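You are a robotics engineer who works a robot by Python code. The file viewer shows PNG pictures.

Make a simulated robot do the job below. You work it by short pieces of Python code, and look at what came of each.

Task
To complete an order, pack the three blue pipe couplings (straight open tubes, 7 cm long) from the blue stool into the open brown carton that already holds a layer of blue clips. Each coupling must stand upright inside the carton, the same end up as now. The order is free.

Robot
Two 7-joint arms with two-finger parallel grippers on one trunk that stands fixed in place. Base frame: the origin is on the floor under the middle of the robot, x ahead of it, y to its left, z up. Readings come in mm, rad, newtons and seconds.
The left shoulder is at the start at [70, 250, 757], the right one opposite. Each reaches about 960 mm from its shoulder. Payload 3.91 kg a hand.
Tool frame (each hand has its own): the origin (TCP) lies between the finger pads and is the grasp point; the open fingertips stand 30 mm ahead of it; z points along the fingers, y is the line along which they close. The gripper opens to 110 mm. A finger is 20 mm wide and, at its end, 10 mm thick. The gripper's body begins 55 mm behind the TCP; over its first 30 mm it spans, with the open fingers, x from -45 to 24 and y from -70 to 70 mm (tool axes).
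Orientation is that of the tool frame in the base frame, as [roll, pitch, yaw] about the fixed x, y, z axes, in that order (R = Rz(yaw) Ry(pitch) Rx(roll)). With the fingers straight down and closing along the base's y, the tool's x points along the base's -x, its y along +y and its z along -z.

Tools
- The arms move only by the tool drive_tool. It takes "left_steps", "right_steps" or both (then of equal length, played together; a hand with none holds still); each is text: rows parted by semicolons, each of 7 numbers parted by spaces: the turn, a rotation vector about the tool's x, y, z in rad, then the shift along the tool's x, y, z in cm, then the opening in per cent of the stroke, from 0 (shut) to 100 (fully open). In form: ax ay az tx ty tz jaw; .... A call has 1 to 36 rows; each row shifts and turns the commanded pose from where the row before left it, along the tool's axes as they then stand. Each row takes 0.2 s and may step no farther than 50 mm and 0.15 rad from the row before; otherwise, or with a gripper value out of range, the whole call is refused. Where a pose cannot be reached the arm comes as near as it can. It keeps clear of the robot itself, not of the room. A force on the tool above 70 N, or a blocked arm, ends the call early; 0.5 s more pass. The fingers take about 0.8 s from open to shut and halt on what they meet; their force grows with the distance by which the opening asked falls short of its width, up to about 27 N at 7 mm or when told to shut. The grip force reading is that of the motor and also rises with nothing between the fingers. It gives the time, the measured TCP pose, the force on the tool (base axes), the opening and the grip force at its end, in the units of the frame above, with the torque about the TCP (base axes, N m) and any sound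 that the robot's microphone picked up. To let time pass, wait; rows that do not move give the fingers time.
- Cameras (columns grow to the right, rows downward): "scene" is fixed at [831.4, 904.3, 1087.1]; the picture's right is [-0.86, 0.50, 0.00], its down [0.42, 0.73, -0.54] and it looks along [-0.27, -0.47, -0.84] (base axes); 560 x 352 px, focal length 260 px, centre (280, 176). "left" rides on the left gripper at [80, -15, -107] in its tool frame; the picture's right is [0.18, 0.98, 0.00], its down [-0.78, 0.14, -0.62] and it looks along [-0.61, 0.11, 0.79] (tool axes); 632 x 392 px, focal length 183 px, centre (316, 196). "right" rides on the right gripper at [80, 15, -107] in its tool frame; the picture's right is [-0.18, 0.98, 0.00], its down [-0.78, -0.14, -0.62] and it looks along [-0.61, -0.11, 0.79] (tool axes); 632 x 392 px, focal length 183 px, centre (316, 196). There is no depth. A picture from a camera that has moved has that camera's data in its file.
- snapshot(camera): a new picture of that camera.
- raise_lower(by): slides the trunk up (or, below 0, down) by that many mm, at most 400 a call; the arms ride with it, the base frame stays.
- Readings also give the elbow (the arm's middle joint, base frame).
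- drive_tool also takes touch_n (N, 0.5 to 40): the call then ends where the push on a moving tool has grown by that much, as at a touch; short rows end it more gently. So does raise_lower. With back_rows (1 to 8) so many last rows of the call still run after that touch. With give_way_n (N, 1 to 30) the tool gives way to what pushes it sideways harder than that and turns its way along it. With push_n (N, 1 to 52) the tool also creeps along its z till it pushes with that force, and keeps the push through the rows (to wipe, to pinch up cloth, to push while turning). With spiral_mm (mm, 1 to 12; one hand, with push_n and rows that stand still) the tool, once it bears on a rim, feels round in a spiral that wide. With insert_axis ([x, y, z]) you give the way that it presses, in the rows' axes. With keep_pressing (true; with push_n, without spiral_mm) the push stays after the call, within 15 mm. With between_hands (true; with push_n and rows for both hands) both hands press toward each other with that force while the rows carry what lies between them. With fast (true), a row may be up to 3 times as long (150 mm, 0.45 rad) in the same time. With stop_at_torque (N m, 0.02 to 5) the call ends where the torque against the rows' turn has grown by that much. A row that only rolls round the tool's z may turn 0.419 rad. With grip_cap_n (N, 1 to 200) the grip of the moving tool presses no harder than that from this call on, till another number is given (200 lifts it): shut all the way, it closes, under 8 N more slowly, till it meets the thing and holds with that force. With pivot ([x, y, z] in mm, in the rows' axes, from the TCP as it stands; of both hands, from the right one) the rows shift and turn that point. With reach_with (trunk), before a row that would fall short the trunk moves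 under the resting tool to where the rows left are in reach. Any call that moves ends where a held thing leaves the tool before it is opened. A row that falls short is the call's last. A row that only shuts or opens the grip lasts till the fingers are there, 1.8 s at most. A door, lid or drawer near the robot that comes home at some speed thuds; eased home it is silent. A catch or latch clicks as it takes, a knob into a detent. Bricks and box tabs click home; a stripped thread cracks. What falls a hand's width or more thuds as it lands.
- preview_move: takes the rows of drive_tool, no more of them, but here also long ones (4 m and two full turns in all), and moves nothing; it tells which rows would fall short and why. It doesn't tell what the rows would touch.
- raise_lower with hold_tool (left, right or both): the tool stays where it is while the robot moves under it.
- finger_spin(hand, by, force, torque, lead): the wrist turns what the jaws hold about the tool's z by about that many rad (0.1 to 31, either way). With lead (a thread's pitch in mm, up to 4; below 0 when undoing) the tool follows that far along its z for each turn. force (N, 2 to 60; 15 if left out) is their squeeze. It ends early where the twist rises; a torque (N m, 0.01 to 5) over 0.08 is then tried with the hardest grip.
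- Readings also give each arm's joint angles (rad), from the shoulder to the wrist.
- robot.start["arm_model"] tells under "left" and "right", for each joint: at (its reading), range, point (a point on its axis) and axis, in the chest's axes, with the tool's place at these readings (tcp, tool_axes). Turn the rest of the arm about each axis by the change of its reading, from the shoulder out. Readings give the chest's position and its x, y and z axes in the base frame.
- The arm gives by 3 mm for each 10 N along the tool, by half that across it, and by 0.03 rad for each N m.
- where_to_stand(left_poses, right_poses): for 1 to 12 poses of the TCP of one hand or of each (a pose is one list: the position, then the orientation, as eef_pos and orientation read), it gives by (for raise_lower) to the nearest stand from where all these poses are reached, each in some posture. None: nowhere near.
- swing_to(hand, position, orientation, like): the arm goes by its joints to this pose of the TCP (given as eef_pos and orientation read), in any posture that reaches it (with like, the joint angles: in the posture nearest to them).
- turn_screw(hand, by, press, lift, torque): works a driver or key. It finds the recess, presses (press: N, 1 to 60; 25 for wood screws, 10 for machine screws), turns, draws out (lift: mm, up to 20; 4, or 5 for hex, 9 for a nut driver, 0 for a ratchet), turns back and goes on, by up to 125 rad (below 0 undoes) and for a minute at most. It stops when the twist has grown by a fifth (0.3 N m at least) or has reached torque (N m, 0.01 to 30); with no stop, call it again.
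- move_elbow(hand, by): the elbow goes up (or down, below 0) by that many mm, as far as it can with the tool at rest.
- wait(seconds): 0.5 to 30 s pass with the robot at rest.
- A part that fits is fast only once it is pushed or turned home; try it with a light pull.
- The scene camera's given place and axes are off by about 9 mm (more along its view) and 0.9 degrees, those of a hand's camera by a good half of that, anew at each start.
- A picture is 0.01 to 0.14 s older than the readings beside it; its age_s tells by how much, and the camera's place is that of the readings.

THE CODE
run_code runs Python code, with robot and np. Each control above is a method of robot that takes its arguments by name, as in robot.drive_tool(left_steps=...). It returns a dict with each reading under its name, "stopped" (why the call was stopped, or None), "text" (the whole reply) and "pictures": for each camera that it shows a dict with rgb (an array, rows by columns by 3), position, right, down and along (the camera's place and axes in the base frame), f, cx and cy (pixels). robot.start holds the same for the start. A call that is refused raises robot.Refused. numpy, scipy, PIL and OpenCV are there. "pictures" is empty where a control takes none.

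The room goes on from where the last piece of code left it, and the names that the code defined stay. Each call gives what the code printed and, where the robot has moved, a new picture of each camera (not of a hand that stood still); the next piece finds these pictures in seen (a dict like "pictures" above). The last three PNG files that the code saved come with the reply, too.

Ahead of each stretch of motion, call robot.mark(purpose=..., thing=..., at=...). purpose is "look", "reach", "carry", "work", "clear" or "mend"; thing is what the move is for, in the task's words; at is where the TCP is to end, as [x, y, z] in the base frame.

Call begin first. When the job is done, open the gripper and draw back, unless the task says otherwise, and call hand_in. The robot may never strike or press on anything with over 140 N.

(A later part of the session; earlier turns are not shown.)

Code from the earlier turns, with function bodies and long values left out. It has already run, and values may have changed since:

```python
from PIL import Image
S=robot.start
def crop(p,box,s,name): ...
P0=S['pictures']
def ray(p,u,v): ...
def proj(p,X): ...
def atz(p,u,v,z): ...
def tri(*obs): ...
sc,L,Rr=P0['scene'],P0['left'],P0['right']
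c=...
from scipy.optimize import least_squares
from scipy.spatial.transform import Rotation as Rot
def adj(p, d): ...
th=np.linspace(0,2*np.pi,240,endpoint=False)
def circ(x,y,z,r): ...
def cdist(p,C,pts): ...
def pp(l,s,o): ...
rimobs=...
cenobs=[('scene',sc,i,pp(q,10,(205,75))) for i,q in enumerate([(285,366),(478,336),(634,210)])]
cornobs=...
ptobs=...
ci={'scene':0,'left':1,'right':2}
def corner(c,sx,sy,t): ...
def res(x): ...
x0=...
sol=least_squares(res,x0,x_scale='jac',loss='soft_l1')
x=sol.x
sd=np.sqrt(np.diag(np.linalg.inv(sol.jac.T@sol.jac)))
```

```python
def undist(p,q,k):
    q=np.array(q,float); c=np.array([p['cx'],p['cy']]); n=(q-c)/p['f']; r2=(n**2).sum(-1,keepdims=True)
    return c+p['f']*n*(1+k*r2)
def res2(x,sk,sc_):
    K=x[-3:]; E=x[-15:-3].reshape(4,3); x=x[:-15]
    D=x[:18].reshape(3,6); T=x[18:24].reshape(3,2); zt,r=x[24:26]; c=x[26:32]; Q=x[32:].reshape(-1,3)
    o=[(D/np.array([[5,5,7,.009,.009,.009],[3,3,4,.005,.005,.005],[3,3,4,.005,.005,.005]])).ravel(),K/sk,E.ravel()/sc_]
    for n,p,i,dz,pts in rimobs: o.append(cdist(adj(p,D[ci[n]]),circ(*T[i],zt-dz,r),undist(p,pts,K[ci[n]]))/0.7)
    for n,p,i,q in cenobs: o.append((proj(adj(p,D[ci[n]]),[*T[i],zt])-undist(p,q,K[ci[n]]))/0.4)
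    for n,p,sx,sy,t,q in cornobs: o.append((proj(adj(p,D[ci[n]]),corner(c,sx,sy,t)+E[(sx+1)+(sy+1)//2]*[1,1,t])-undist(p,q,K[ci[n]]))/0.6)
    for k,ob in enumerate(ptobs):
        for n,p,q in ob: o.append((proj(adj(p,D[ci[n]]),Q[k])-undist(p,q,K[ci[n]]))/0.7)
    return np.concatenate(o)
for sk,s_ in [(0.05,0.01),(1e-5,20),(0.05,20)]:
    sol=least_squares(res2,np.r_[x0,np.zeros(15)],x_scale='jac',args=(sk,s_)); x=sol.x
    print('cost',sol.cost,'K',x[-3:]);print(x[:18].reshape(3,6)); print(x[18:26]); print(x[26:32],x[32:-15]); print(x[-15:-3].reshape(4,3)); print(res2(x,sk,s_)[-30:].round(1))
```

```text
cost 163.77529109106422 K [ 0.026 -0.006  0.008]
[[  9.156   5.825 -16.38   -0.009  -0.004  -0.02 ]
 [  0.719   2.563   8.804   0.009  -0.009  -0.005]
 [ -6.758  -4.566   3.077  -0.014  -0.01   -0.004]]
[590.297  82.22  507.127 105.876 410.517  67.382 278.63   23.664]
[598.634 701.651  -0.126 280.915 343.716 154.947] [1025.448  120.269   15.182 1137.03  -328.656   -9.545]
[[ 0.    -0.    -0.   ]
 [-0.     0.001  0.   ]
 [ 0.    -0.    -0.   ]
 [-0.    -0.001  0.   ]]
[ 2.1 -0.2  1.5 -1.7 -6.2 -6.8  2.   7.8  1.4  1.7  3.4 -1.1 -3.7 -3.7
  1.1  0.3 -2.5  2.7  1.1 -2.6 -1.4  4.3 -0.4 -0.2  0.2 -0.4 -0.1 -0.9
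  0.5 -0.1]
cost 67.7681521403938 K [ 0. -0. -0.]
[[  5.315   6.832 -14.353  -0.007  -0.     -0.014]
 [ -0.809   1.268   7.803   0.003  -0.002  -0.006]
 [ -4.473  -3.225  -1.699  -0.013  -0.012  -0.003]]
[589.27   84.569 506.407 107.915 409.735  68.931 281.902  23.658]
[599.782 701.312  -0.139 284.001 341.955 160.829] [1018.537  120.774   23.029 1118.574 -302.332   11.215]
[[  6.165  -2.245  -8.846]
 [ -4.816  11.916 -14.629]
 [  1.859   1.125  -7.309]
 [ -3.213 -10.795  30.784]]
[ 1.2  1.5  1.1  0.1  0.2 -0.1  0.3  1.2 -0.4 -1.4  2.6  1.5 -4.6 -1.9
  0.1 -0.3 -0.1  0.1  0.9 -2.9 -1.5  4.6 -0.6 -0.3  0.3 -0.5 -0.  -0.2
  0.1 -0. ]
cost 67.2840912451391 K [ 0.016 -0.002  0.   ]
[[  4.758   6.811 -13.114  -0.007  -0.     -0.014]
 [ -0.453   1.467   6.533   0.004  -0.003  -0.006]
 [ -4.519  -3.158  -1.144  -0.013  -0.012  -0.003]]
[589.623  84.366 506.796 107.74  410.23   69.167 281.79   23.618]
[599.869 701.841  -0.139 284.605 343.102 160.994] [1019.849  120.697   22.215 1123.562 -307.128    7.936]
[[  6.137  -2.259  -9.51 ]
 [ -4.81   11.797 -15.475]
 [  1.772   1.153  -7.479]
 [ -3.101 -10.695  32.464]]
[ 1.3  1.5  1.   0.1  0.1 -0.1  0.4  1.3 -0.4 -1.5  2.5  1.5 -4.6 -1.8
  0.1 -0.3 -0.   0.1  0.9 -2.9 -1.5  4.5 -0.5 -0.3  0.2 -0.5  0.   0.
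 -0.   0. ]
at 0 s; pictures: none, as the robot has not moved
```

```python
import cv2
sol=least_squares(res2,np.r_[x0,np.zeros(15)],x_scale='jac',args=(1e-5,20)); D0=sol.x[:18].reshape(3,6)
sca,La,Ra=adj(sc,D0[0]),adj(L,D0[1]),adj(Rr,D0[2])
def ortho(p,z,xr,yr,s=1.0):
    xs=np.arange(xr[0],xr[1],s); ys=np.arange(yr[0],yr[1],s)
    X,Y=np.meshgrid(xs,ys,indexing='ij')
    uv=proj(p,np.stack([X,Y,z+0*X],-1))-0.5
    return cv2.remap(np.ascontiguousarray(p['rgb']),uv[...,0].astype('f4'),uv[...,1].astype('f4'),cv2.INTER_CUBIC)
Image.fromarray(np.hstack([ortho(p,0,(250,1000),(200,1100),1.2) for p in (sca,La)])).save('a.png')
Image.fromarray(np.hstack([ortho(p,35,(420,780),(500,900),0.5) for p in (sca,La)])).save('b.png')
crop(sc,(180,0,250,100),10,'c.png')
print(tri((sca,*pp((693,770),8,(235,180))),(La,*pp((775,522),7,(280,75)))))
print('shelf',atz(sca,1250/3,290/3,0),atz(sca,1500/3,555/3,0),'door',atz(sca,1450/3,780/3,0))
dn=[np.pi,0,np.pi]
for q in [(540,620),(600,620),(560,700),(620,660),(600,700),(640,700)]:
    try: print(q,robot.where_to_stand(left_poses=[[410,69,270]+dn,[589,85,270]+dn,[*q,85]+dn])['text'])
    except Exception as e: print(e)
```

```text
(array([574.6, 816.8,   1.3]), [0.8, 0.8])
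shelf [-540.233  228.457    0.   ] [-430.389  894.011    0.   ] door [ -48.308 1093.861    0.   ]
(540, 620) by: None
(600, 620) by: None
(560, 700) by: None
(620, 660) by: None
(600, 700) by: None
(640, 700) by: None
at 0 s; pictures: scene, a.png, b.png, c.png
```

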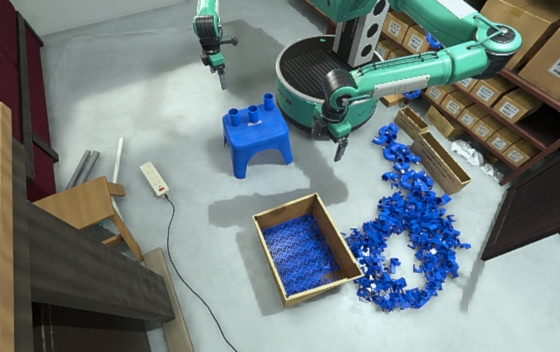

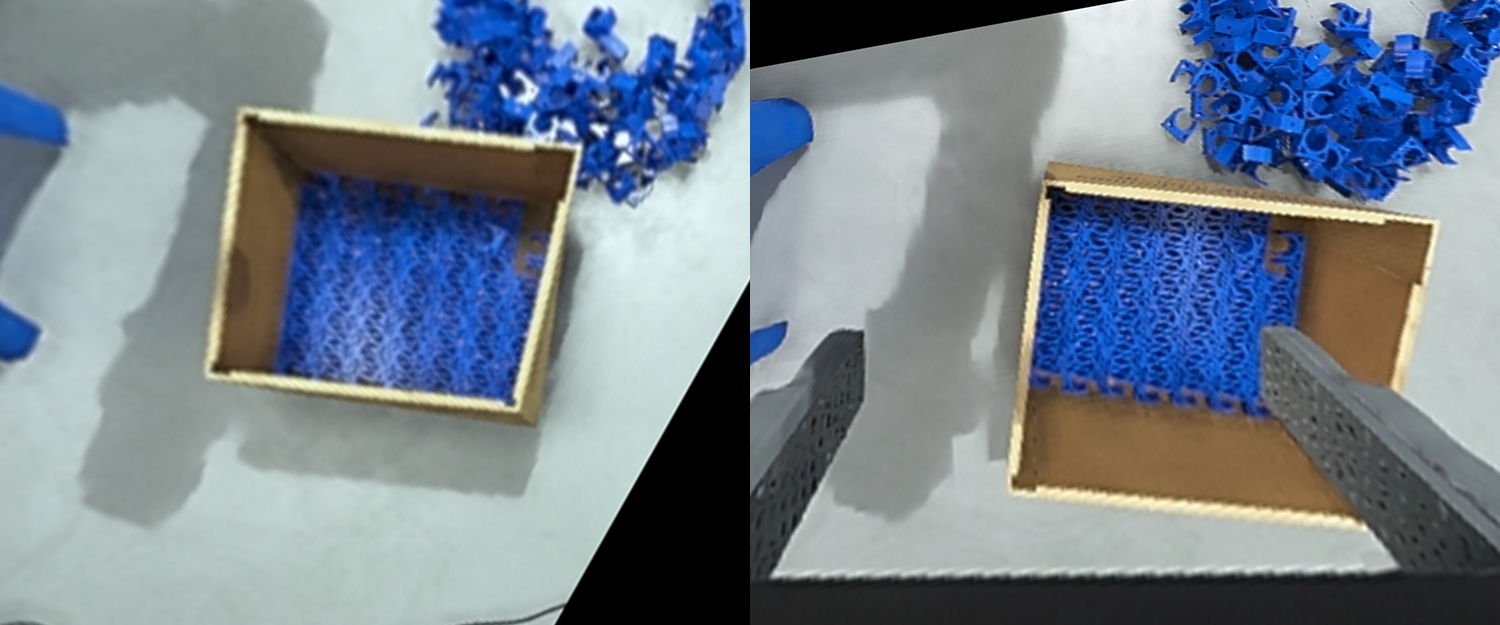

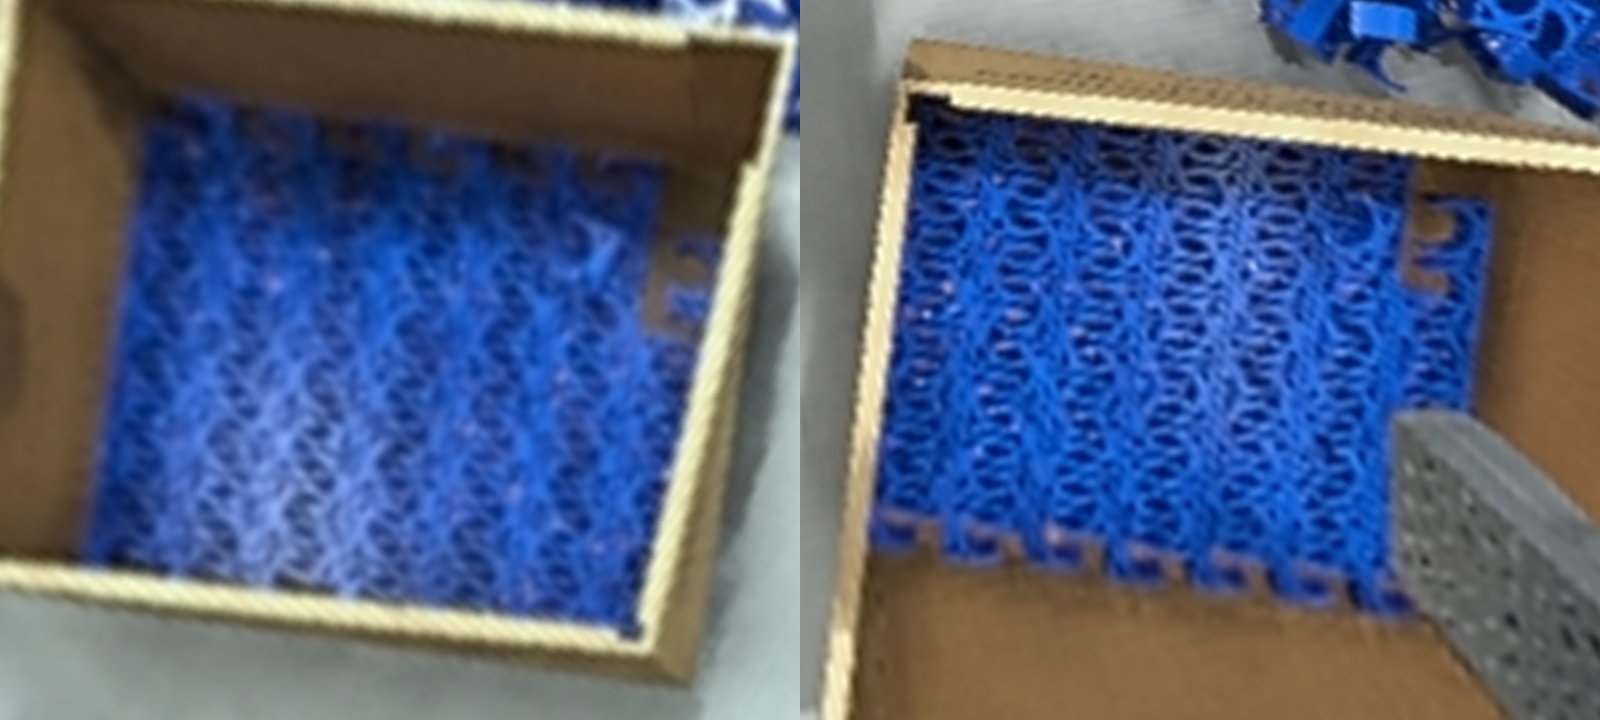

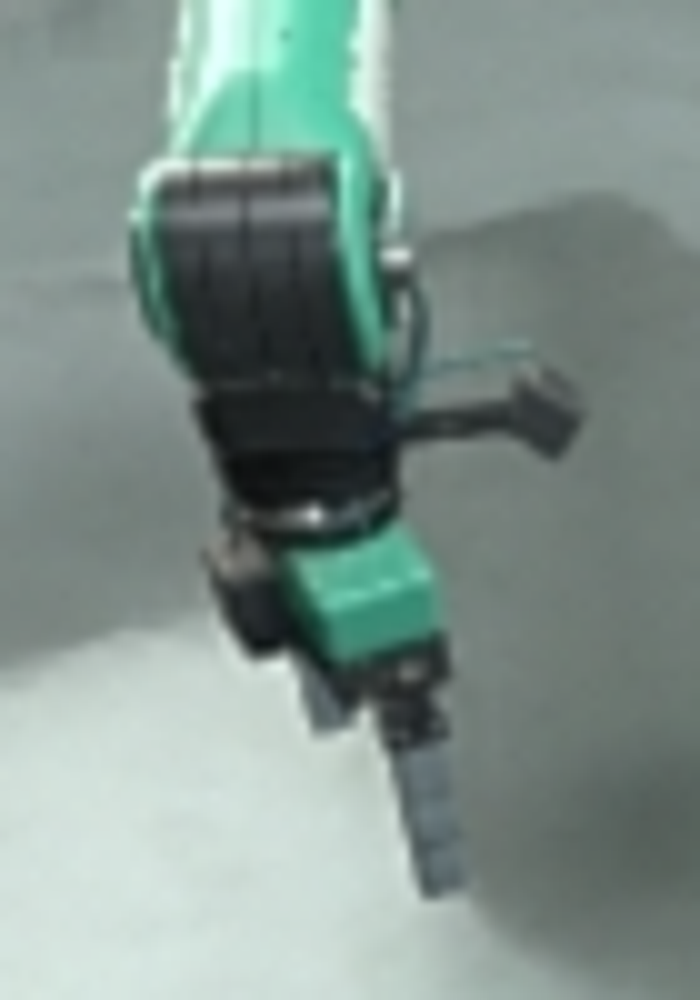

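```python
for q in [(410,69,270),(506,108,270),(589,85,270),(410,69,370),(589,85,370),(447,540,487),(540,620,85),(600,620,85),(560,700,85),(600,700,85),(540,620,150),(540,620,250)]:
    try: print(q,robot.where_to_stand(left_poses=[list(q)+dn])['text'])
    except Exception as e: print(e)
```

```text
(410, 69, 270) by: 0.0
(506, 108, 270) by: 0.0
(589, 85, 270) by: None
(410, 69, 370) by: 0.0
(589, 85, 370) by: None
(447, 540, 487) by: 0.0
(540, 620, 85) by: -100.0
(600, 620, 85) by: None
(560, 700, 85) by: None
(600, 700, 85) by: None
(540, 620, 150) by: -100.0
(540, 620, 250) by: -100.0
at 0 s; pictures: scene
```

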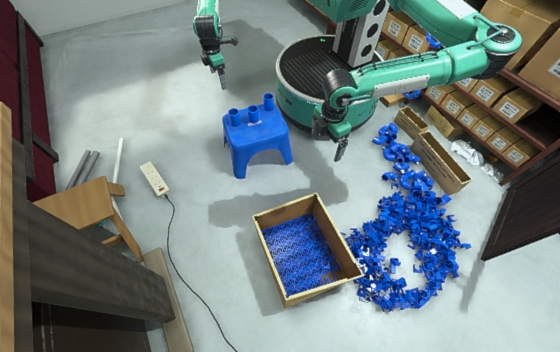

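```python
from scipy.spatial.transform import Slerp
def Rm(o): return Rot.from_euler('xyz',o)
def Rdown(yaw=0,tilt=0):
    # fingers down, turned by yaw about the base z; tilt>0 leans the fingertips away from the camera side
    return Rot.from_euler('z',yaw)*Rot.from_euler('y',-tilt)*Rot.from_matrix(np.diag([-1.,1,-1]))
def rows_from(p0,R0,poses):
    out=[];p=np.array(p0,float);R=R0
    for q,Q,j in poses:
        t=R.inv().apply(np.array(q,float)-p)/10; a=(R.inv()*Q).as_rotvec()
        out.append(' '.join(f'{v:.5f}' for v in [*a,*t])+f' {j:.1f}'); p=np.array(q,float);R=Q
    return '; '.join(out)
p0=S['left_eef_pos'];R0=Rm(S['left_orientation'])
for q in [(540,620),(600,620),(560,700),(620,660),(600,700),(620,700),(660,620)]:
    r=robot.preview_move(left_steps=rows_from(p0,R0,[([*q,400],Rdown(-.13),45),([*q,85+185],Rdown(-.13),45)]))
    print(q,round(np.linalg.norm([q[0]-70,q[1]-250,757-460])),r['text'])
print(robot.preview_move(left_steps=rows_from(p0,R0,[([589,85,400],Rdown(0),45),([589,85,270],Rdown(0),45)]))['text'])
```

```text
(540, 620) 668 every row is in reach
(600, 620) 711 every row is in reach
(560, 700) 729 every row is in reach
(620, 660) 748 every row is in reach
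(600, 700) 756 every row is in reach
(620, 700) 770 every row is in reach
(660, 620) 757 every row is in reach
left hand would fall short: row 2 (row 2: the arm would meet the other arm; short by 104.0 mm and 0.0 rad; the last pose is in reach with the trunk moved by -150.0 mm; with reach_with the robot looks for a place from which the rows are in reach)
at 0 s; pictures: scene
```

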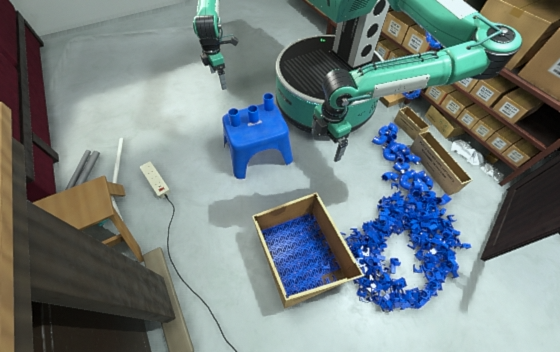

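```python
from scipy.interpolate import BSpline
def curve(ctrl):
    c=np.array(ctrl,float); k=min(3,len(c)-1); n=len(c)
    t=np.r_[np.zeros(k),np.linspace(0,1,n-k+1),np.ones(k)]
    P=BSpline(t,c,k)(np.linspace(0,1,600)); s=np.r_[0,np.cumsum(np.linalg.norm(np.diff(P,axis=0),axis=1))]
    return P,s
def profile(n,ra=3,rb=3):
    i=np.arange(n)+.5; v=np.minimum(1,np.minimum(np.sin(np.minimum(1,i/ra)*np.pi/2),np.sin(np.minimum(1,(n-i)/rb)*np.pi/2)))
    return np.cumsum(v)/v.sum()
def plan(p0,R0,ctrl,R1,j0,j1,vmax=45,n=None,ra=3,rb=3,jr=(0,1),rr=(0,1)):
    P,s=curve([p0]+list(ctrl)); ang=(R0.inv()*R1).magnitude()
    sm=lambda u,r:(lambda w:w*w*(3-2*w))(np.clip((u-r[0])/(r[1]-r[0]),0,1))
    if n is None:
        n=2
        while True:
            u=np.r_[0,profile(n,ra,rb)]
            if np.diff(u).max()*s[-1]<=vmax and np.diff(sm(u,rr)).max()*ang<=.14: break
            n+=1
    sl=Slerp([0,1],Rot.concatenate([R0,R1]))
    return [(np.array([np.interp(u*s[-1],s,P[:,k]) for k in range(3)]),sl(float(sm(u,rr))),j0+(j1-j0)*float(np.clip((u-jr[0])/(jr[1]-jr[0]),0,1))) for u in profile(n,ra,rb)]
def pose(r,h='left'): return np.array(r[h+'_eef_pos'],float),Rm(r[h+'_orientation'])
pl,Rl=pose(S);pr,Rr_=pose(S,'right')
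a=plan(pl,Rl,[(425,250,470),(410,72,430),(410,70,352)],Rdown(0),100,75,jr=(.3,.8))
b=plan(pr,Rr_,[(560,-240,430)],Rr_,100,100,n=8); b+= [b[-1]]*(len(a)-len(b))
ls,rs=rows_from(pl,Rl,a),rows_from(pr,Rr_,b)
pv=robot.preview_move(left_steps=ls,right_steps=rs)['text'];print(len(a),pv)
if 'every row' in pv:
    robot.mark(purpose='reach',thing='blue pipe coupling nearest the robot on the stool',at=[410,70,352])
    r=robot.drive_tool(left_steps=ls,right_steps=rs);print(r['text'])
```

```text
14 every row is in reach
clock: 3.8
left_eef_pos: [410.6, 72.4, 352.2]
left_orientation: [3.138, -0.002, -3.139]
left_force: [-0.4, 0.2, -0.1]
left_wrist_torque: [0.02, -0.04, -0.01]
left_opening: 82.2
left_finger_force: 0.1
left_joint angles: [0.791, 0.515, -1.325, 2.035, 0.894, -1.7, 1.393]
left_elbow: [327.7, 429.6, 508.1]
right_eef_pos: [557.5, -242.0, 431.7]
right_orientation: [-3.14, -0.002, 3.141]
right_force: [0.4, 0.1, -1.4]
right_wrist_torque: [-0.03, -0.01, -0.02]
right_opening: 110.0
right_finger_force: 0.0
right_joint angles: [1.14, 0.834, -1.354, 1.822, -1.876, 1.536, -2.178]
right_elbow: [330.3, -534.6, 642.6]
left joints allow a turn about the tool's z of: [4.712, -1.92]
right joints allow a turn about the tool's z of: [5.411, -0.873]
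trunk travel left (down, up): [-192.0, 748.0]
chest position: [2.7, -1.0, 756.0]
chest axes: [[1.0, 0.0, -0.0035], [0.0, 1.0, 0.0005], [0.0035, -0.0005, 1.0]]
at 4 s; pictures: scene, right, left
```

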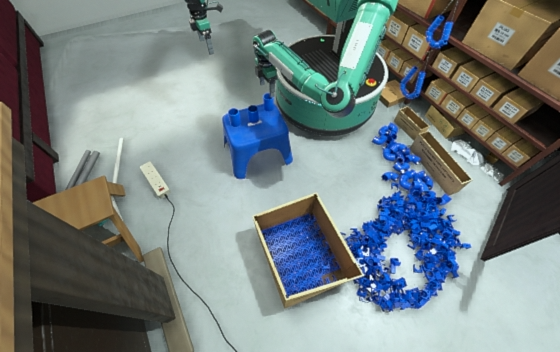

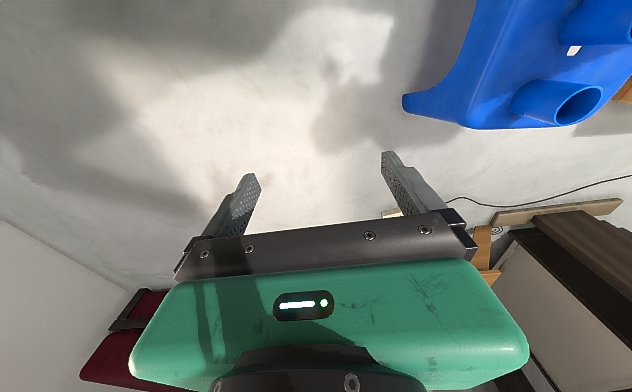

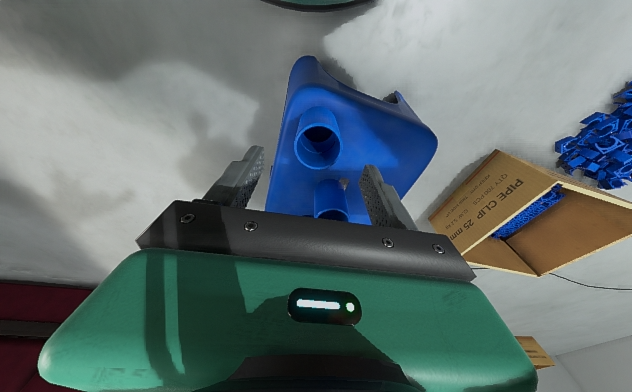

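```python
from PIL import ImageDraw
P1=dict(seen); r1=r
def over(p,box,s,name,curves=(),pts=(),gain=1):
    a=np.clip(p['rgb'].astype(float)*gain,0,255).astype('u1')
    im=Image.fromarray(a).crop(box); im=im.resize((im.width*s,im.height*s),Image.BICUBIC); d=ImageDraw.Draw(im)
    for C in curves:
        for u,v in ((proj(p,C)-box[:2])*s)[::4]: d.ellipse([u-1,v-1,u+1,v+1],fill='yellow')
    for X in pts:
        u,v=(proj(p,X)-box[:2])*s; d.ellipse([u-3,v-3,u+3,v+3],fill='red')
    im.save(name)
T=[(589.3,84.6),(506.4,107.9),(409.7,68.9)]
cs=[circ(*t,z,23.6) for t in T for z in (282,212)]
pl,Rl=pose(r)
tips=[pl+Rl.apply([sx*10,sy*41.1,30]) for sx in(-1,1) for sy in (-1,1)]
over(P1['left'],(235,95,395,230),8,'a.png',cs,tips,1.6)
over(P1['left'],(420,130,632,290),7,'b.png')
over(P1['right'],(490,0,632,140),8,'c.png',cs)
```

```text
at 4 s; pictures: a.png, b.png, c.png
```

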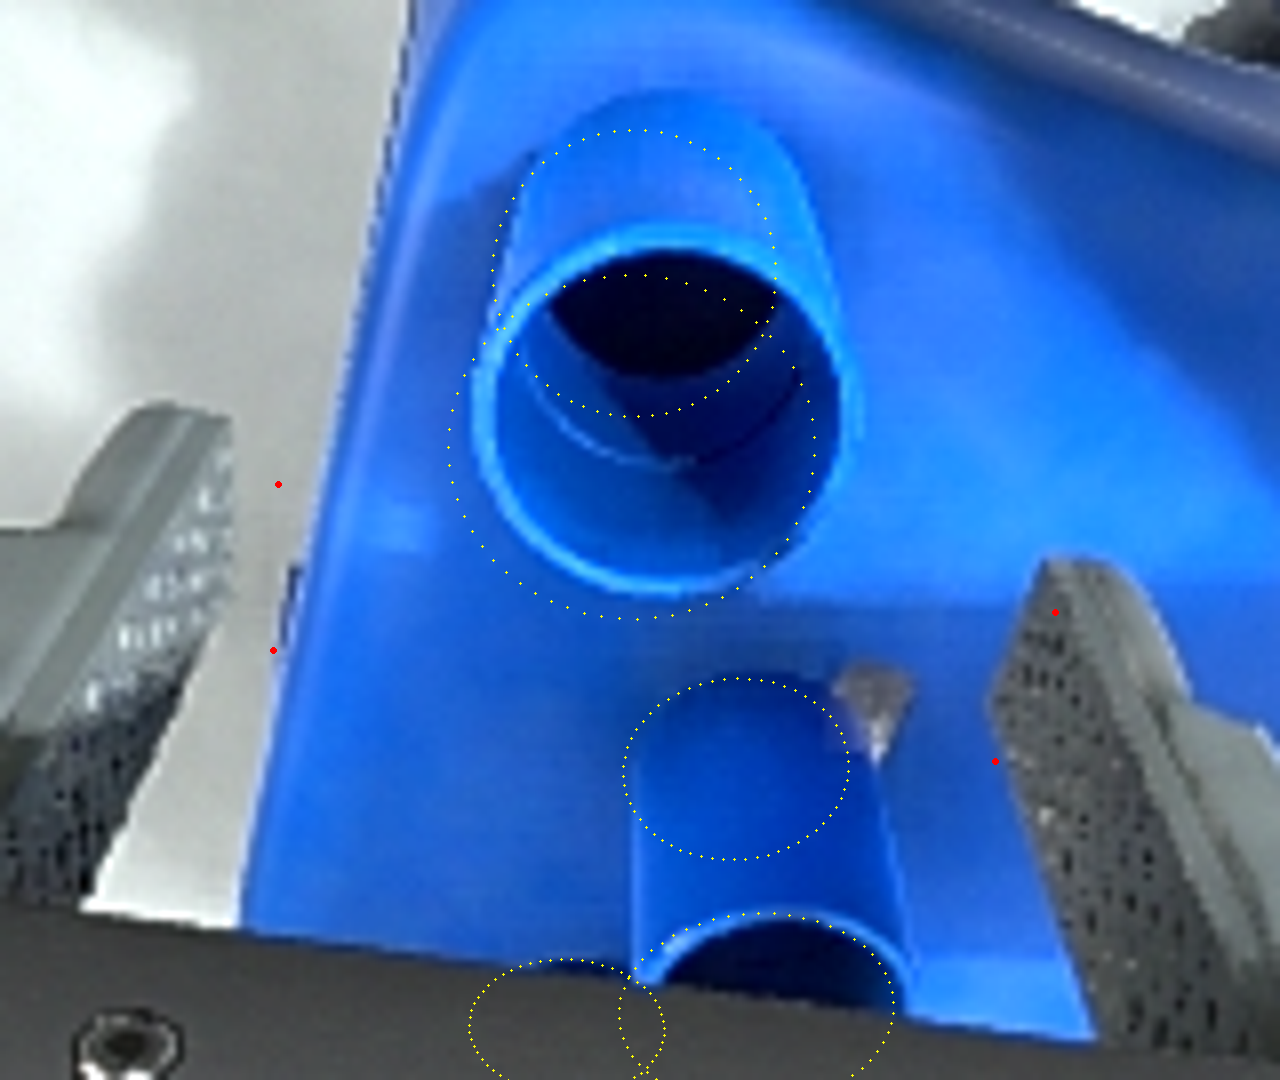

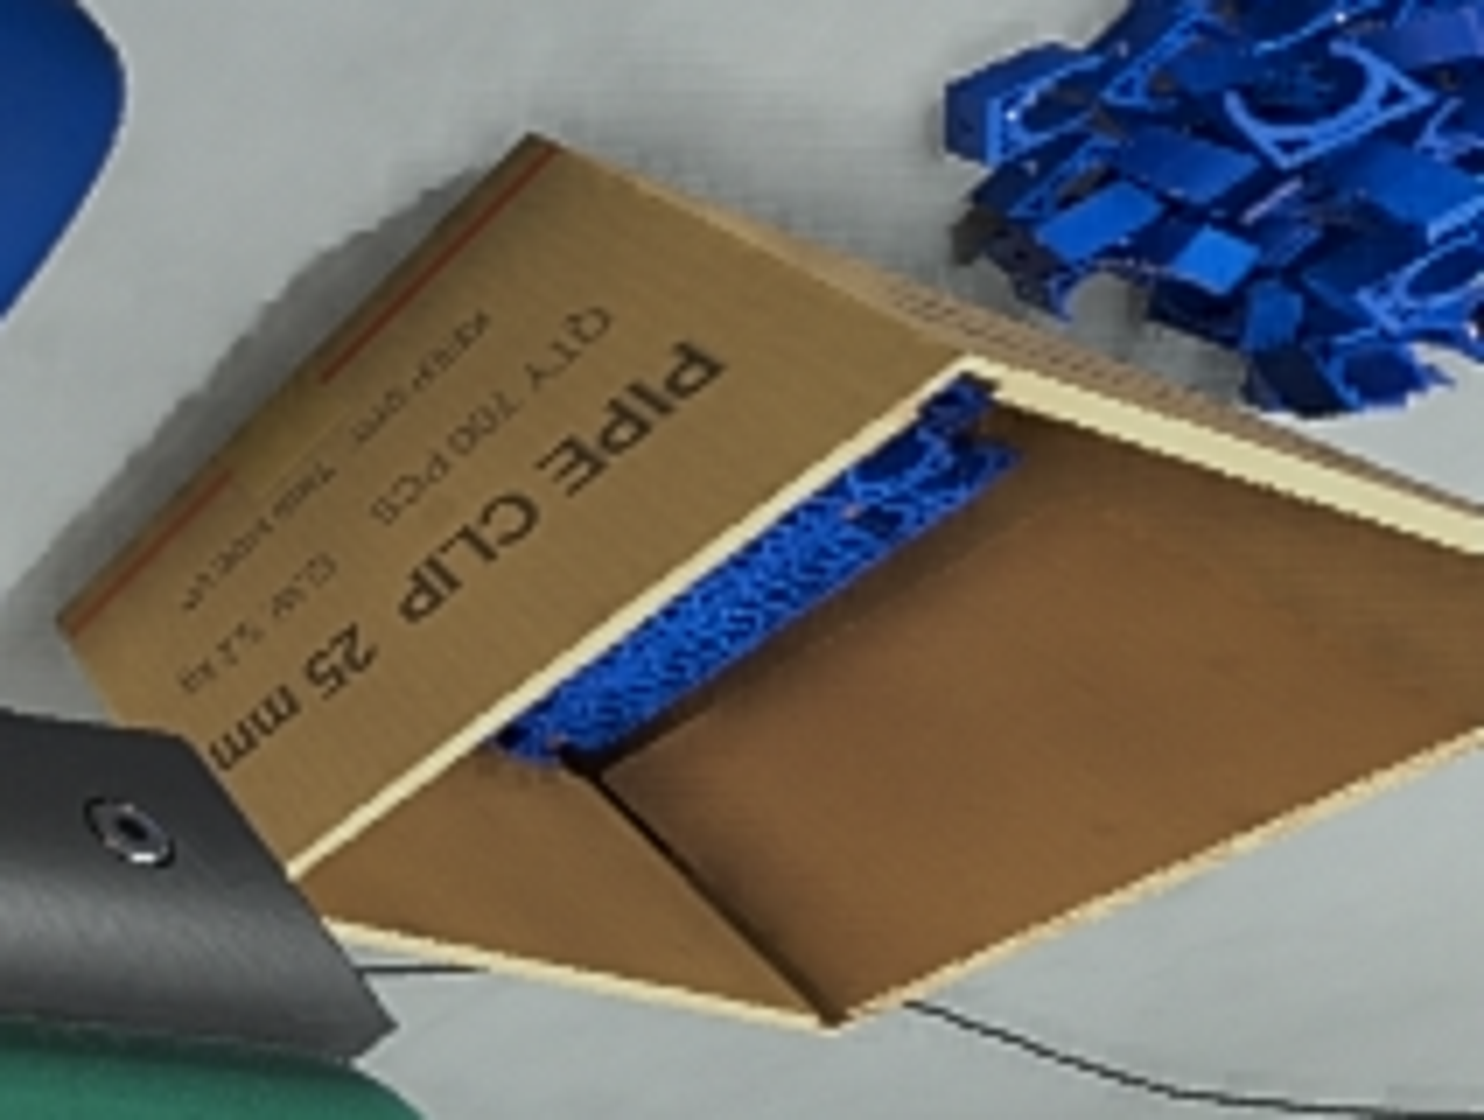

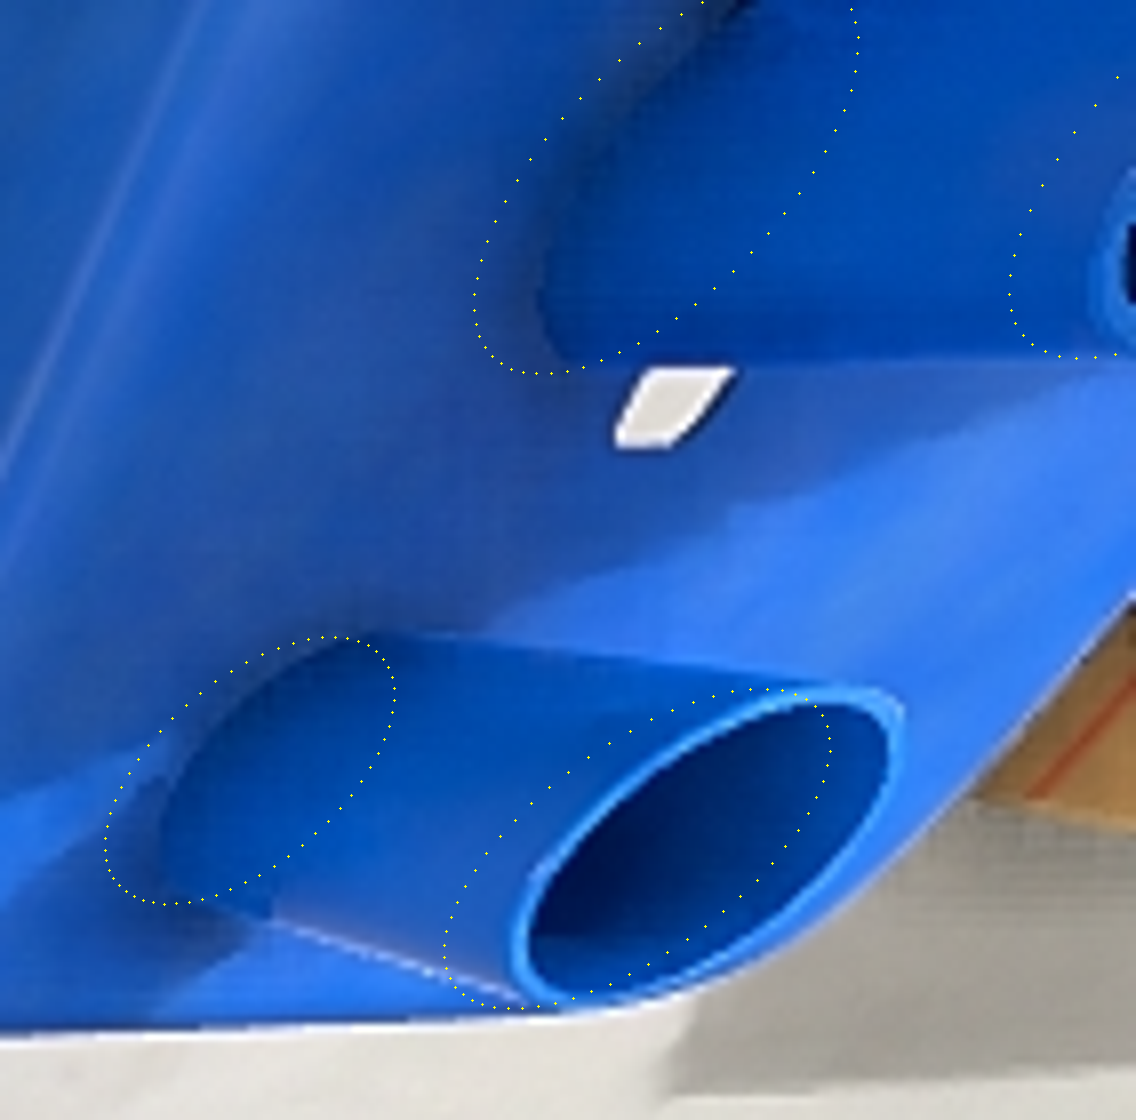

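```python
L1,R1=P1['left'],P1['right']
rimobs+= [('left',L1,2,0,pp([(471,400),(500,305),(570,245),(665,222),(760,248),(835,320),(862,410),(835,505),(770,570),(665,598),(570,572),(497,497)],8,(235,95))),
('left',L1,2,70,pp([(590,115),(665,90),(740,112),(790,170)],8,(235,95))),
('left',L1,1,0,pp([(640,975),(690,925),(775,905),(860,928),(912,985)],8,(235,95))),
('right',R1,0,0,pp([(510,950),(550,850),(650,760),(760,702),(850,685),(905,725),(880,810),(790,905),(680,980),(570,1010)],8,(490,0))),
('right',R1,0,70,pp([(160,840),(200,745),(290,665),(370,633),(195,900)],8,(490,0))),
('right',R1,1,70,pp([(540,290),(580,175),(565,355)],8,(490,0)))]
cornobs+=[('left',L1,-1,-1,0,pp((530,132),7,(420,130))),('left',L1,1,-1,0,pp((55,620),7,(420,130))),('left',L1,-1,-1,1,pp((968,352),7,(420,130))),('left',L1,1,1,1,pp((833,1035),7,(420,130)))]
tipobs=[]
for n,p,rr,w,q in [('left',L1,r1,41.1,pp([(232,415),(228,588),(1045,558),(988,705)],8,(235,95))),('left',L,S,55,pp([(738,432),(740,497),(1143,502),(1120,550)],3,(0,0))),('right',Rr,S,55,pp([(765,520),(785,572),(1145,457),(1143,520)],3,(0,0)))]:
    tipobs.append((n,p,pose(rr,n),np.array([[10,-w,30],[-10,-w,30],[10,w,30],[-10,w,30]]),q))
def res3(x,sk):
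    D=x[:18].reshape(3,6); T=x[18:24].reshape(3,2); zt,r=x[24:26]; K=x[26:29]; ft=x[29:31]; Ct=x[31:43].reshape(4,3); Cb=x[43:51].reshape(4,2); Q=x[51:].reshape(-1,3)
    o=[(D/np.array([[5,5,7,.009,.009,.009],[3,3,4,.005,.005,.005],[3,3,4,.005,.005,.005]])).ravel(),K/sk,ft/1.,((Ct[:,:2]-Cb)/8).ravel()]
    U=lambda n,p,q:undist(p,q,K[ci[n]]); A=lambda n,p:adj(p,D[ci[n]])
    for n,p,i,dz,pts in rimobs: o.append(cdist(A(n,p),circ(*T[i],zt-dz,r),U(n,p,pts))/0.8)
    for n,p,i,q in cenobs: o.append((proj(A(n,p),[*T[i],zt])-U(n,p,q))/0.4)
    for k,ob in enumerate(ptobs):
        for n,p,q in ob: o.append((proj(A(n,p),Q[k])-U(n,p,q))/0.7)
    for n,p,(t,R),X,q in tipobs: o.append(((proj(A(n,p),t+R.apply(X+np.sign(X)*[0,ft[0],ft[1]]))-U(n,p,q))/1.).ravel())
    for n,p,sx,sy,t,q in cornobs:
        k=(sx+1)+(sy+1)//2
        o.append((proj(A(n,p),Ct[k] if t else [*Cb[k],0])-U(n,p,q))/0.7)
    return np.concatenate(o)
Ct0=np.array([corner([600,700,-.13,284,342,155],sx,sy,1) for sx in(-1,1) for sy in (-1,1)])
x3=np.r_[np.zeros(18),np.ravel(T),282,23.6,np.zeros(5),Ct0.ravel(),Ct0[:,:2].ravel(),x0[32:]]
for sk in (.05,1e-5):
    sol=least_squares(res3,x3,x_scale='jac',args=(sk,),loss='soft_l1');x=sol.x
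    print('cost',sol.cost);print(x[:18].reshape(3,6));print(x[18:31]);print(x[31:43].reshape(4,3));print(x[43:]);print(res3(x,sk)[-54:].round(1))
```

```text
cost 45.96663918472704
[[ 5.27   4.558 -7.967 -0.008  0.001 -0.017]
 [ 2.088  6.61   6.142  0.002 -0.003 -0.   ]
 [-1.011 -0.307 -2.175 -0.005 -0.005 -0.   ]]
[589.666  89.363 507.221 112.731 410.24   74.926 285.945  23.665   0.027
  -0.      0.001   0.219   0.201]
[[442.34  549.819 163.219]
 [480.439 901.317 158.551]
 [718.982 516.51  163.178]
 [752.833 837.12  165.924]]
[ 446.497  562.215  480.439  901.317  713.004  526.515  757.868  843.328
 1015.108  127.303   27.569 1121.539 -304.178   10.452]
[ 1.5 -1.4  1.7 -0.5  1.6 -1.9  0.9 -0.3 -3.6  0.9 -2.7  1.9 -2.5  0.6
 -3.4  3.9 -0.2 -0.1  1.2  0.3  0.2 -0.1  0.  -0.5  1.1  0.4  0.1  0.4
 -0.5  0.   1.2  0.2  0.1 -0.2 -0.1 -0.2 -0.3 -0.1 -0.2  0.3  0.2 -0.1
  0.  -0.2 -0.1  0.3  0.1  0.1  0.1 -0.5 -0.1  0.4 -0.6  0.6]
cost 46.400375459175685
[[  6.87    4.47  -11.122  -0.008  -0.     -0.017]
 [  2.011   6.586   6.386   0.003  -0.002  -0.   ]
 [ -1.269  -0.222  -2.159  -0.005  -0.004  -0.   ]]
[589.706  89.524 507.255 112.785 410.314  74.945 285.68   23.655   0.
  -0.      0.      0.199   0.212]
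[[442.277 549.997 163.126]
 [480.249 900.527 159.346]
 [719.072 516.772 162.793]
 [752.296 836.661 166.152]]
[ 446.376  562.331  480.249  900.527  712.816  526.671  757.098  842.175
 1014.088  128.089   28.124 1115.2   -296.513   14.597]
[ 1.4 -1.4  1.7 -0.5  1.6 -1.9  0.9 -0.3 -3.7  0.9 -2.8  1.9 -2.4  0.6
 -3.4  4.  -0.2 -0.2  1.2  0.2  0.2 -0.1  0.  -0.5  1.   0.3  0.2  0.3
 -0.2  0.   1.2  0.2  0.1 -0.2 -0.1 -0.2 -0.3 -0.2 -0.2  0.3  0.1 -0.1
  0.  -0.2 -0.1  0.3  0.1  0.1  0.1 -0.4 -0.2  0.4 -0.6  0.6]
at 4 s; pictures: none, as the robot has not moved
```

```python
D=x[:18].reshape(3,6).copy(); T=x[18:24].reshape(3,2).copy(); Ct=x[31:43].reshape(4,3).copy(); xfit=x.copy()
def brief(r): print({k:r[k] for k in ['stopped','clock','left_eef_pos','left_orientation','left_force','left_wrist_torque','left_opening','left_finger_force','left_joint angles','left_elbow','trunk travel left (down, up)']},[l for l in r['text'].split('\n') if 'sound' in l.lower() or 'hear' in l.lower()])
pl,Rl=pose(r)
g=np.array([410,75,278.])
a=plan(pl,Rl,[g],Rdown(0),75,75,vmax=25,ra=2,rb=2)+[(g,Rdown(0),75),(g,Rdown(0),0)]
robot.mark(purpose='reach',thing='blue pipe coupling nearest the robot on the stool',at=g.tolist())
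r=robot.drive_tool(left_steps=rows_from(pl,Rl,a));brief(r)
```

```text
{'stopped': None, 'clock': 6.2, 'left_eef_pos': [410.8, 73.6, 277.9], 'left_orientation': [-3.141, 0.003, -3.138], 'left_force': [0.3, -0.7, 2.0], 'left_wrist_torque': [0.01, -0.02, 0.02], 'left_opening': 46.7, 'left_finger_force': 27.1, 'left_joint angles': [0.716, 0.515, -1.393, 1.913, 0.787, -1.555, 1.339], 'left_elbow': [309.4, 432.7, 489.6], 'trunk travel left (down, up)': [-192.0, 748.0]} []
at 6 s; pictures: scene, left
```

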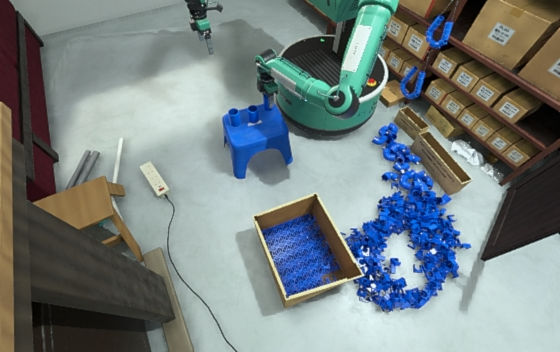

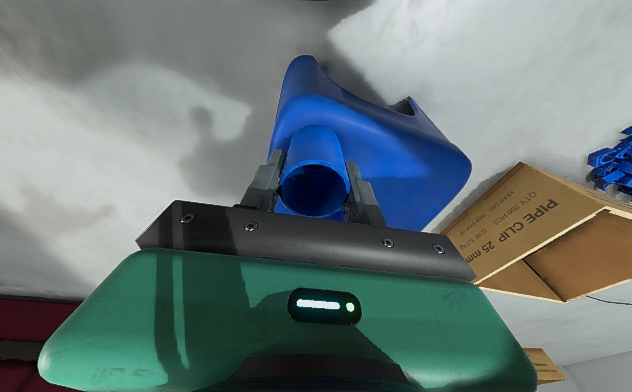

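```python
P2=dict(seen); r2=r
pl,Rl=pose(r); La2=adj(P2['left'],D[1])
over(La2,(235,95,395,230),8,'a.png',[circ(*T[2],z,23.6) for z in (285.7,215.7)],[],1.6)
for u,v in [(39,365),(537,380),(140,250),(470,285),(136,243),(476,277)]:
    o,d=ray(La2,u,v); o=Rl.inv().apply(o-pl); d=Rl.inv().apply(d)
    print([(o+d*(xx-o[0])/d[0]).round(0) for xx in (15,24)])
def camin(p):
    c=Ct[[0,2,3,1],:2]; out=[]
    for i in range(4):
        e=c[(i+1)%4]-c[i]; e/=np.linalg.norm(e); d=np.array(p[:2])-c[i]; out.append(e[0]*d[1]-e[1]*d[0])
    return min(out)
def check(q,yaw):
    R=Rdown(yaw); q=np.array([*q,80.])
    body=min(camin(q+R.apply([x_,y_,0])) for x_ in(-45,24) for y_ in(-70,70))
    cam=min(camin(q+R.apply([x_,y_,0])) for x_ in(70,105) for y_ in(-40,10))
    print(q[:2],yaw,'tube',round(camin(q)-24),'body',round(body),'cam',round(cam),'reach',round(np.linalg.norm([q[0]-70,q[1]-250,572-270])))
for q,y in [((640,632),-.13),((572,635),-.13),((580,715),-.13),((590,700),.75),((625,620),.75),((535,640),.75),((560,730),1.44),((552,665),1.44),((632,650),1.44)]: check(q,y)
```

```text
[array([ 15., -56., -98.]), array([ 24., -49., -99.])]
[array([ 15.,  62., -97.]), array([ 24.,  51., -99.])]
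[array([ 15., -57., -70.]), array([ 24., -50., -76.])]
[array([ 15.,  61., -71.]), array([ 24.,  50., -77.])]
[array([ 15., -60., -68.]), array([ 24., -52., -74.])]
[array([ 15.,  66., -68.]), array([ 24.,  55., -73.])]
[640. 632.] -0.13 tube 67 body 35 cam 66 reach 750
[572. 635.] -0.13 tube 76 body 29 cam 14 reach 701
[580. 715.] -0.13 tube 95 body 84 cam 13 reach 753
[590. 700.] 0.75 tube 107 body 62 cam 54 reach 751
[625. 620.] 0.75 tube 67 body 22 cam -15 reach 732
[535. 640.] 0.75 tube 58 body 14 cam -6 reach 678
[560. 730.] 1.44 tube 74 body 27 cam 85 reach 749
[552. 665.] 1.44 tube 73 body 26 cam 22 reach 704
[632. 650.] 1.44 tube 76 body 29 cam 16 reach 753
at 6 s; pictures: a.png
```

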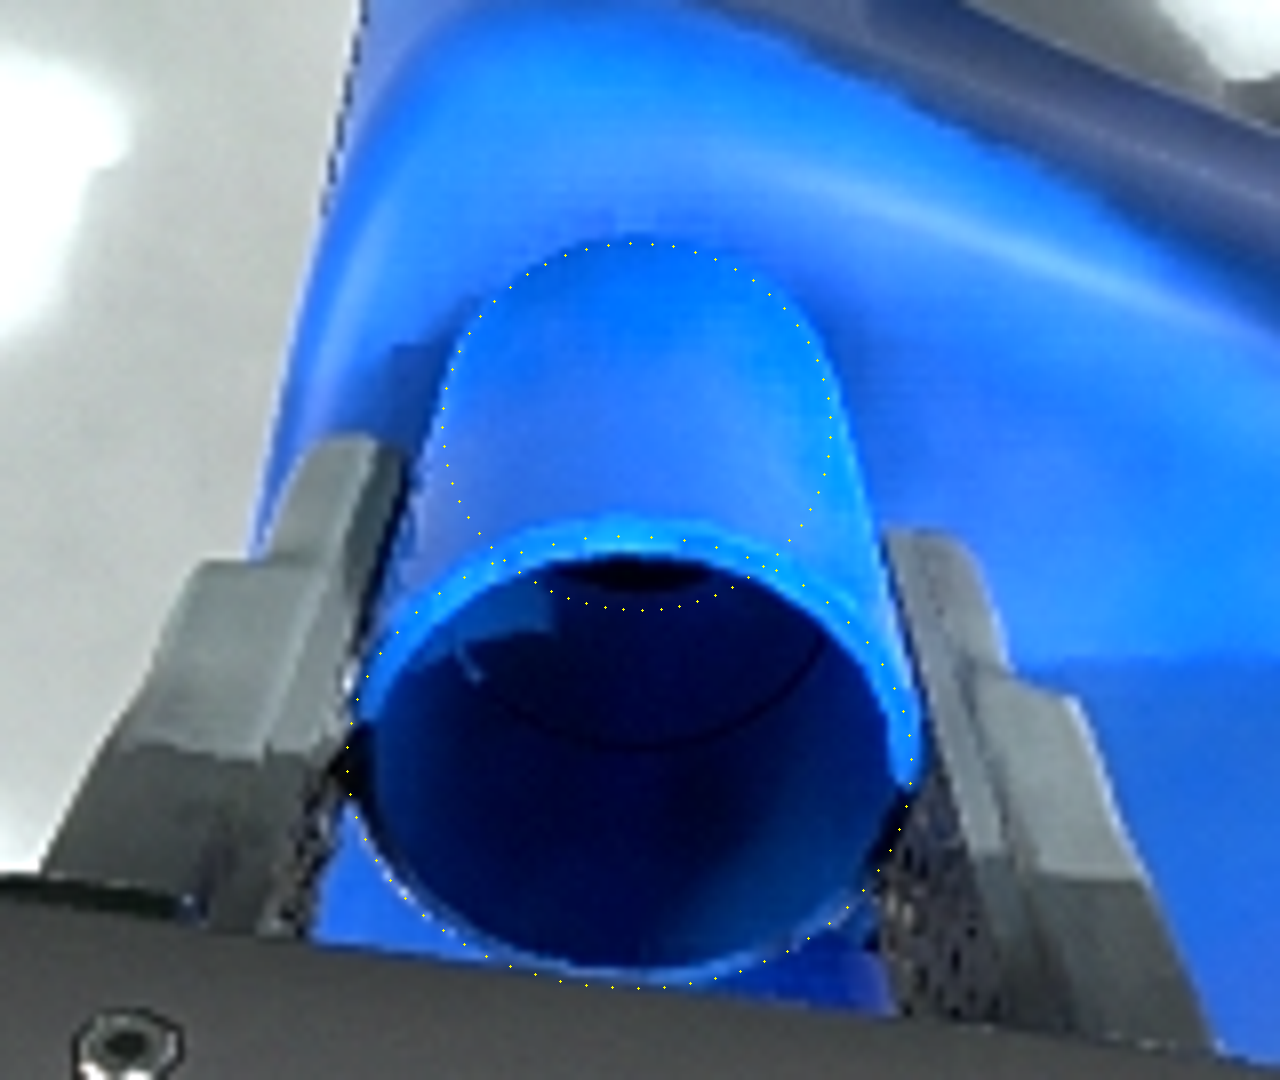

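```python
pl,Rl=pose(r)
q=np.array([637,640,310.])
a=plan(pl,Rl,[(410,75,350),(430,170,385),(600,540,365),q],Rdown(-.13),0,0,rr=(.2,.9))
ls=rows_from(pl,Rl,a);pv=robot.preview_move(left_steps=ls)['text'];print(len(a),pv)
if 'every row' in pv:
    robot.mark(purpose='carry',thing='first blue pipe coupling, into the open brown carton',at=[637,640,85])
    r=robot.drive_tool(left_steps=ls);brief(r)
```

```text
17 every row is in reach
{'stopped': None, 'clock': 10.9, 'left_eef_pos': [637.3, 638.9, 309.1], 'left_orientation': [-3.137, -0.002, 3.006], 'left_force': [-0.1, -0.1, 0.0], 'left_wrist_torque': [0.01, 0.02, 0.0], 'left_opening': 46.7, 'left_finger_force': 26.3, 'left_joint angles': [0.958, 0.887, -1.098, 0.744, 1.333, -1.279, -0.337], 'left_elbow': [292.5, 548.5, 613.3], 'trunk travel left (down, up)': [-192.0, 748.0]} []
at 11 s; pictures: scene, left
```

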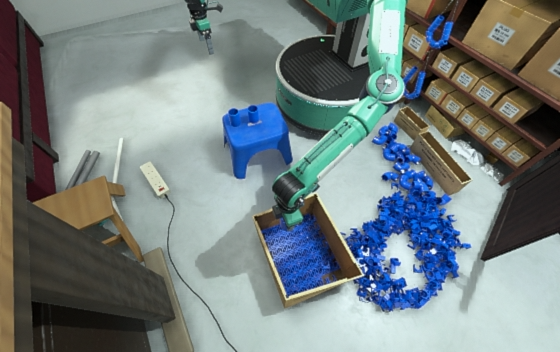

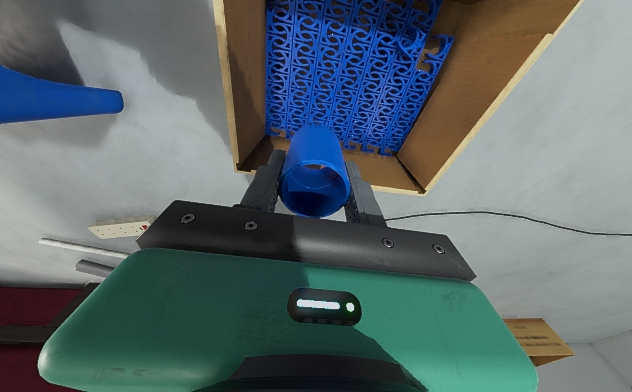

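```python
P3=dict(seen); r3=r
La0,La3=adj(L,D[1]),adj(P3['left'],D[1])
def hp(a):
    g=a.astype('f4')[...,1:].mean(2); return cv2.GaussianBlur(g,(0,0),1.5)-cv2.GaussianBlur(g,(0,0),12)
for z in range(0,55,5):
    A=hp(ortho(La0,z,(500,690),(590,830)));B=hp(ortho(La3,z,(500,690),(590,830)))
    m=cv2.matchTemplate(A,B[10:-10,10:-10],cv2.TM_CCOEFF_NORMED); i=np.unravel_index(m.argmax(),m.shape)
    print(z,round(float(m[10,10]),2),round(float(m.max()),2),np.array(i)-10)
PL=[(637,640),(570,645),(572,718)]
over(La3,(200,0,600,210),4,'a.png',[circ(*p,20,23.6) for p in PL],Ct,1.3)
Image.fromarray(np.hstack([ortho(p,20,(420,780),(500,900),0.5) for p in (La0,La3)])).save('b.png')
```

```text
0 0.01 0.77 [5 4]
5 0.2 0.78 [3 3]
10 0.5 0.78 [2 3]
15 0.69 0.8 [0 2]
20 0.63 0.79 [-1  1]
25 0.4 0.78 [-3  0]
30 0.22 0.76 [-5  0]
35 0.18 0.75 [-6 -1]
40 0.2 0.7 [-8 -2]
45 0.18 0.67 [-9 -2]
50 0.12 0.61 [-10  -3]
at 11 s; pictures: a.png, b.png
```

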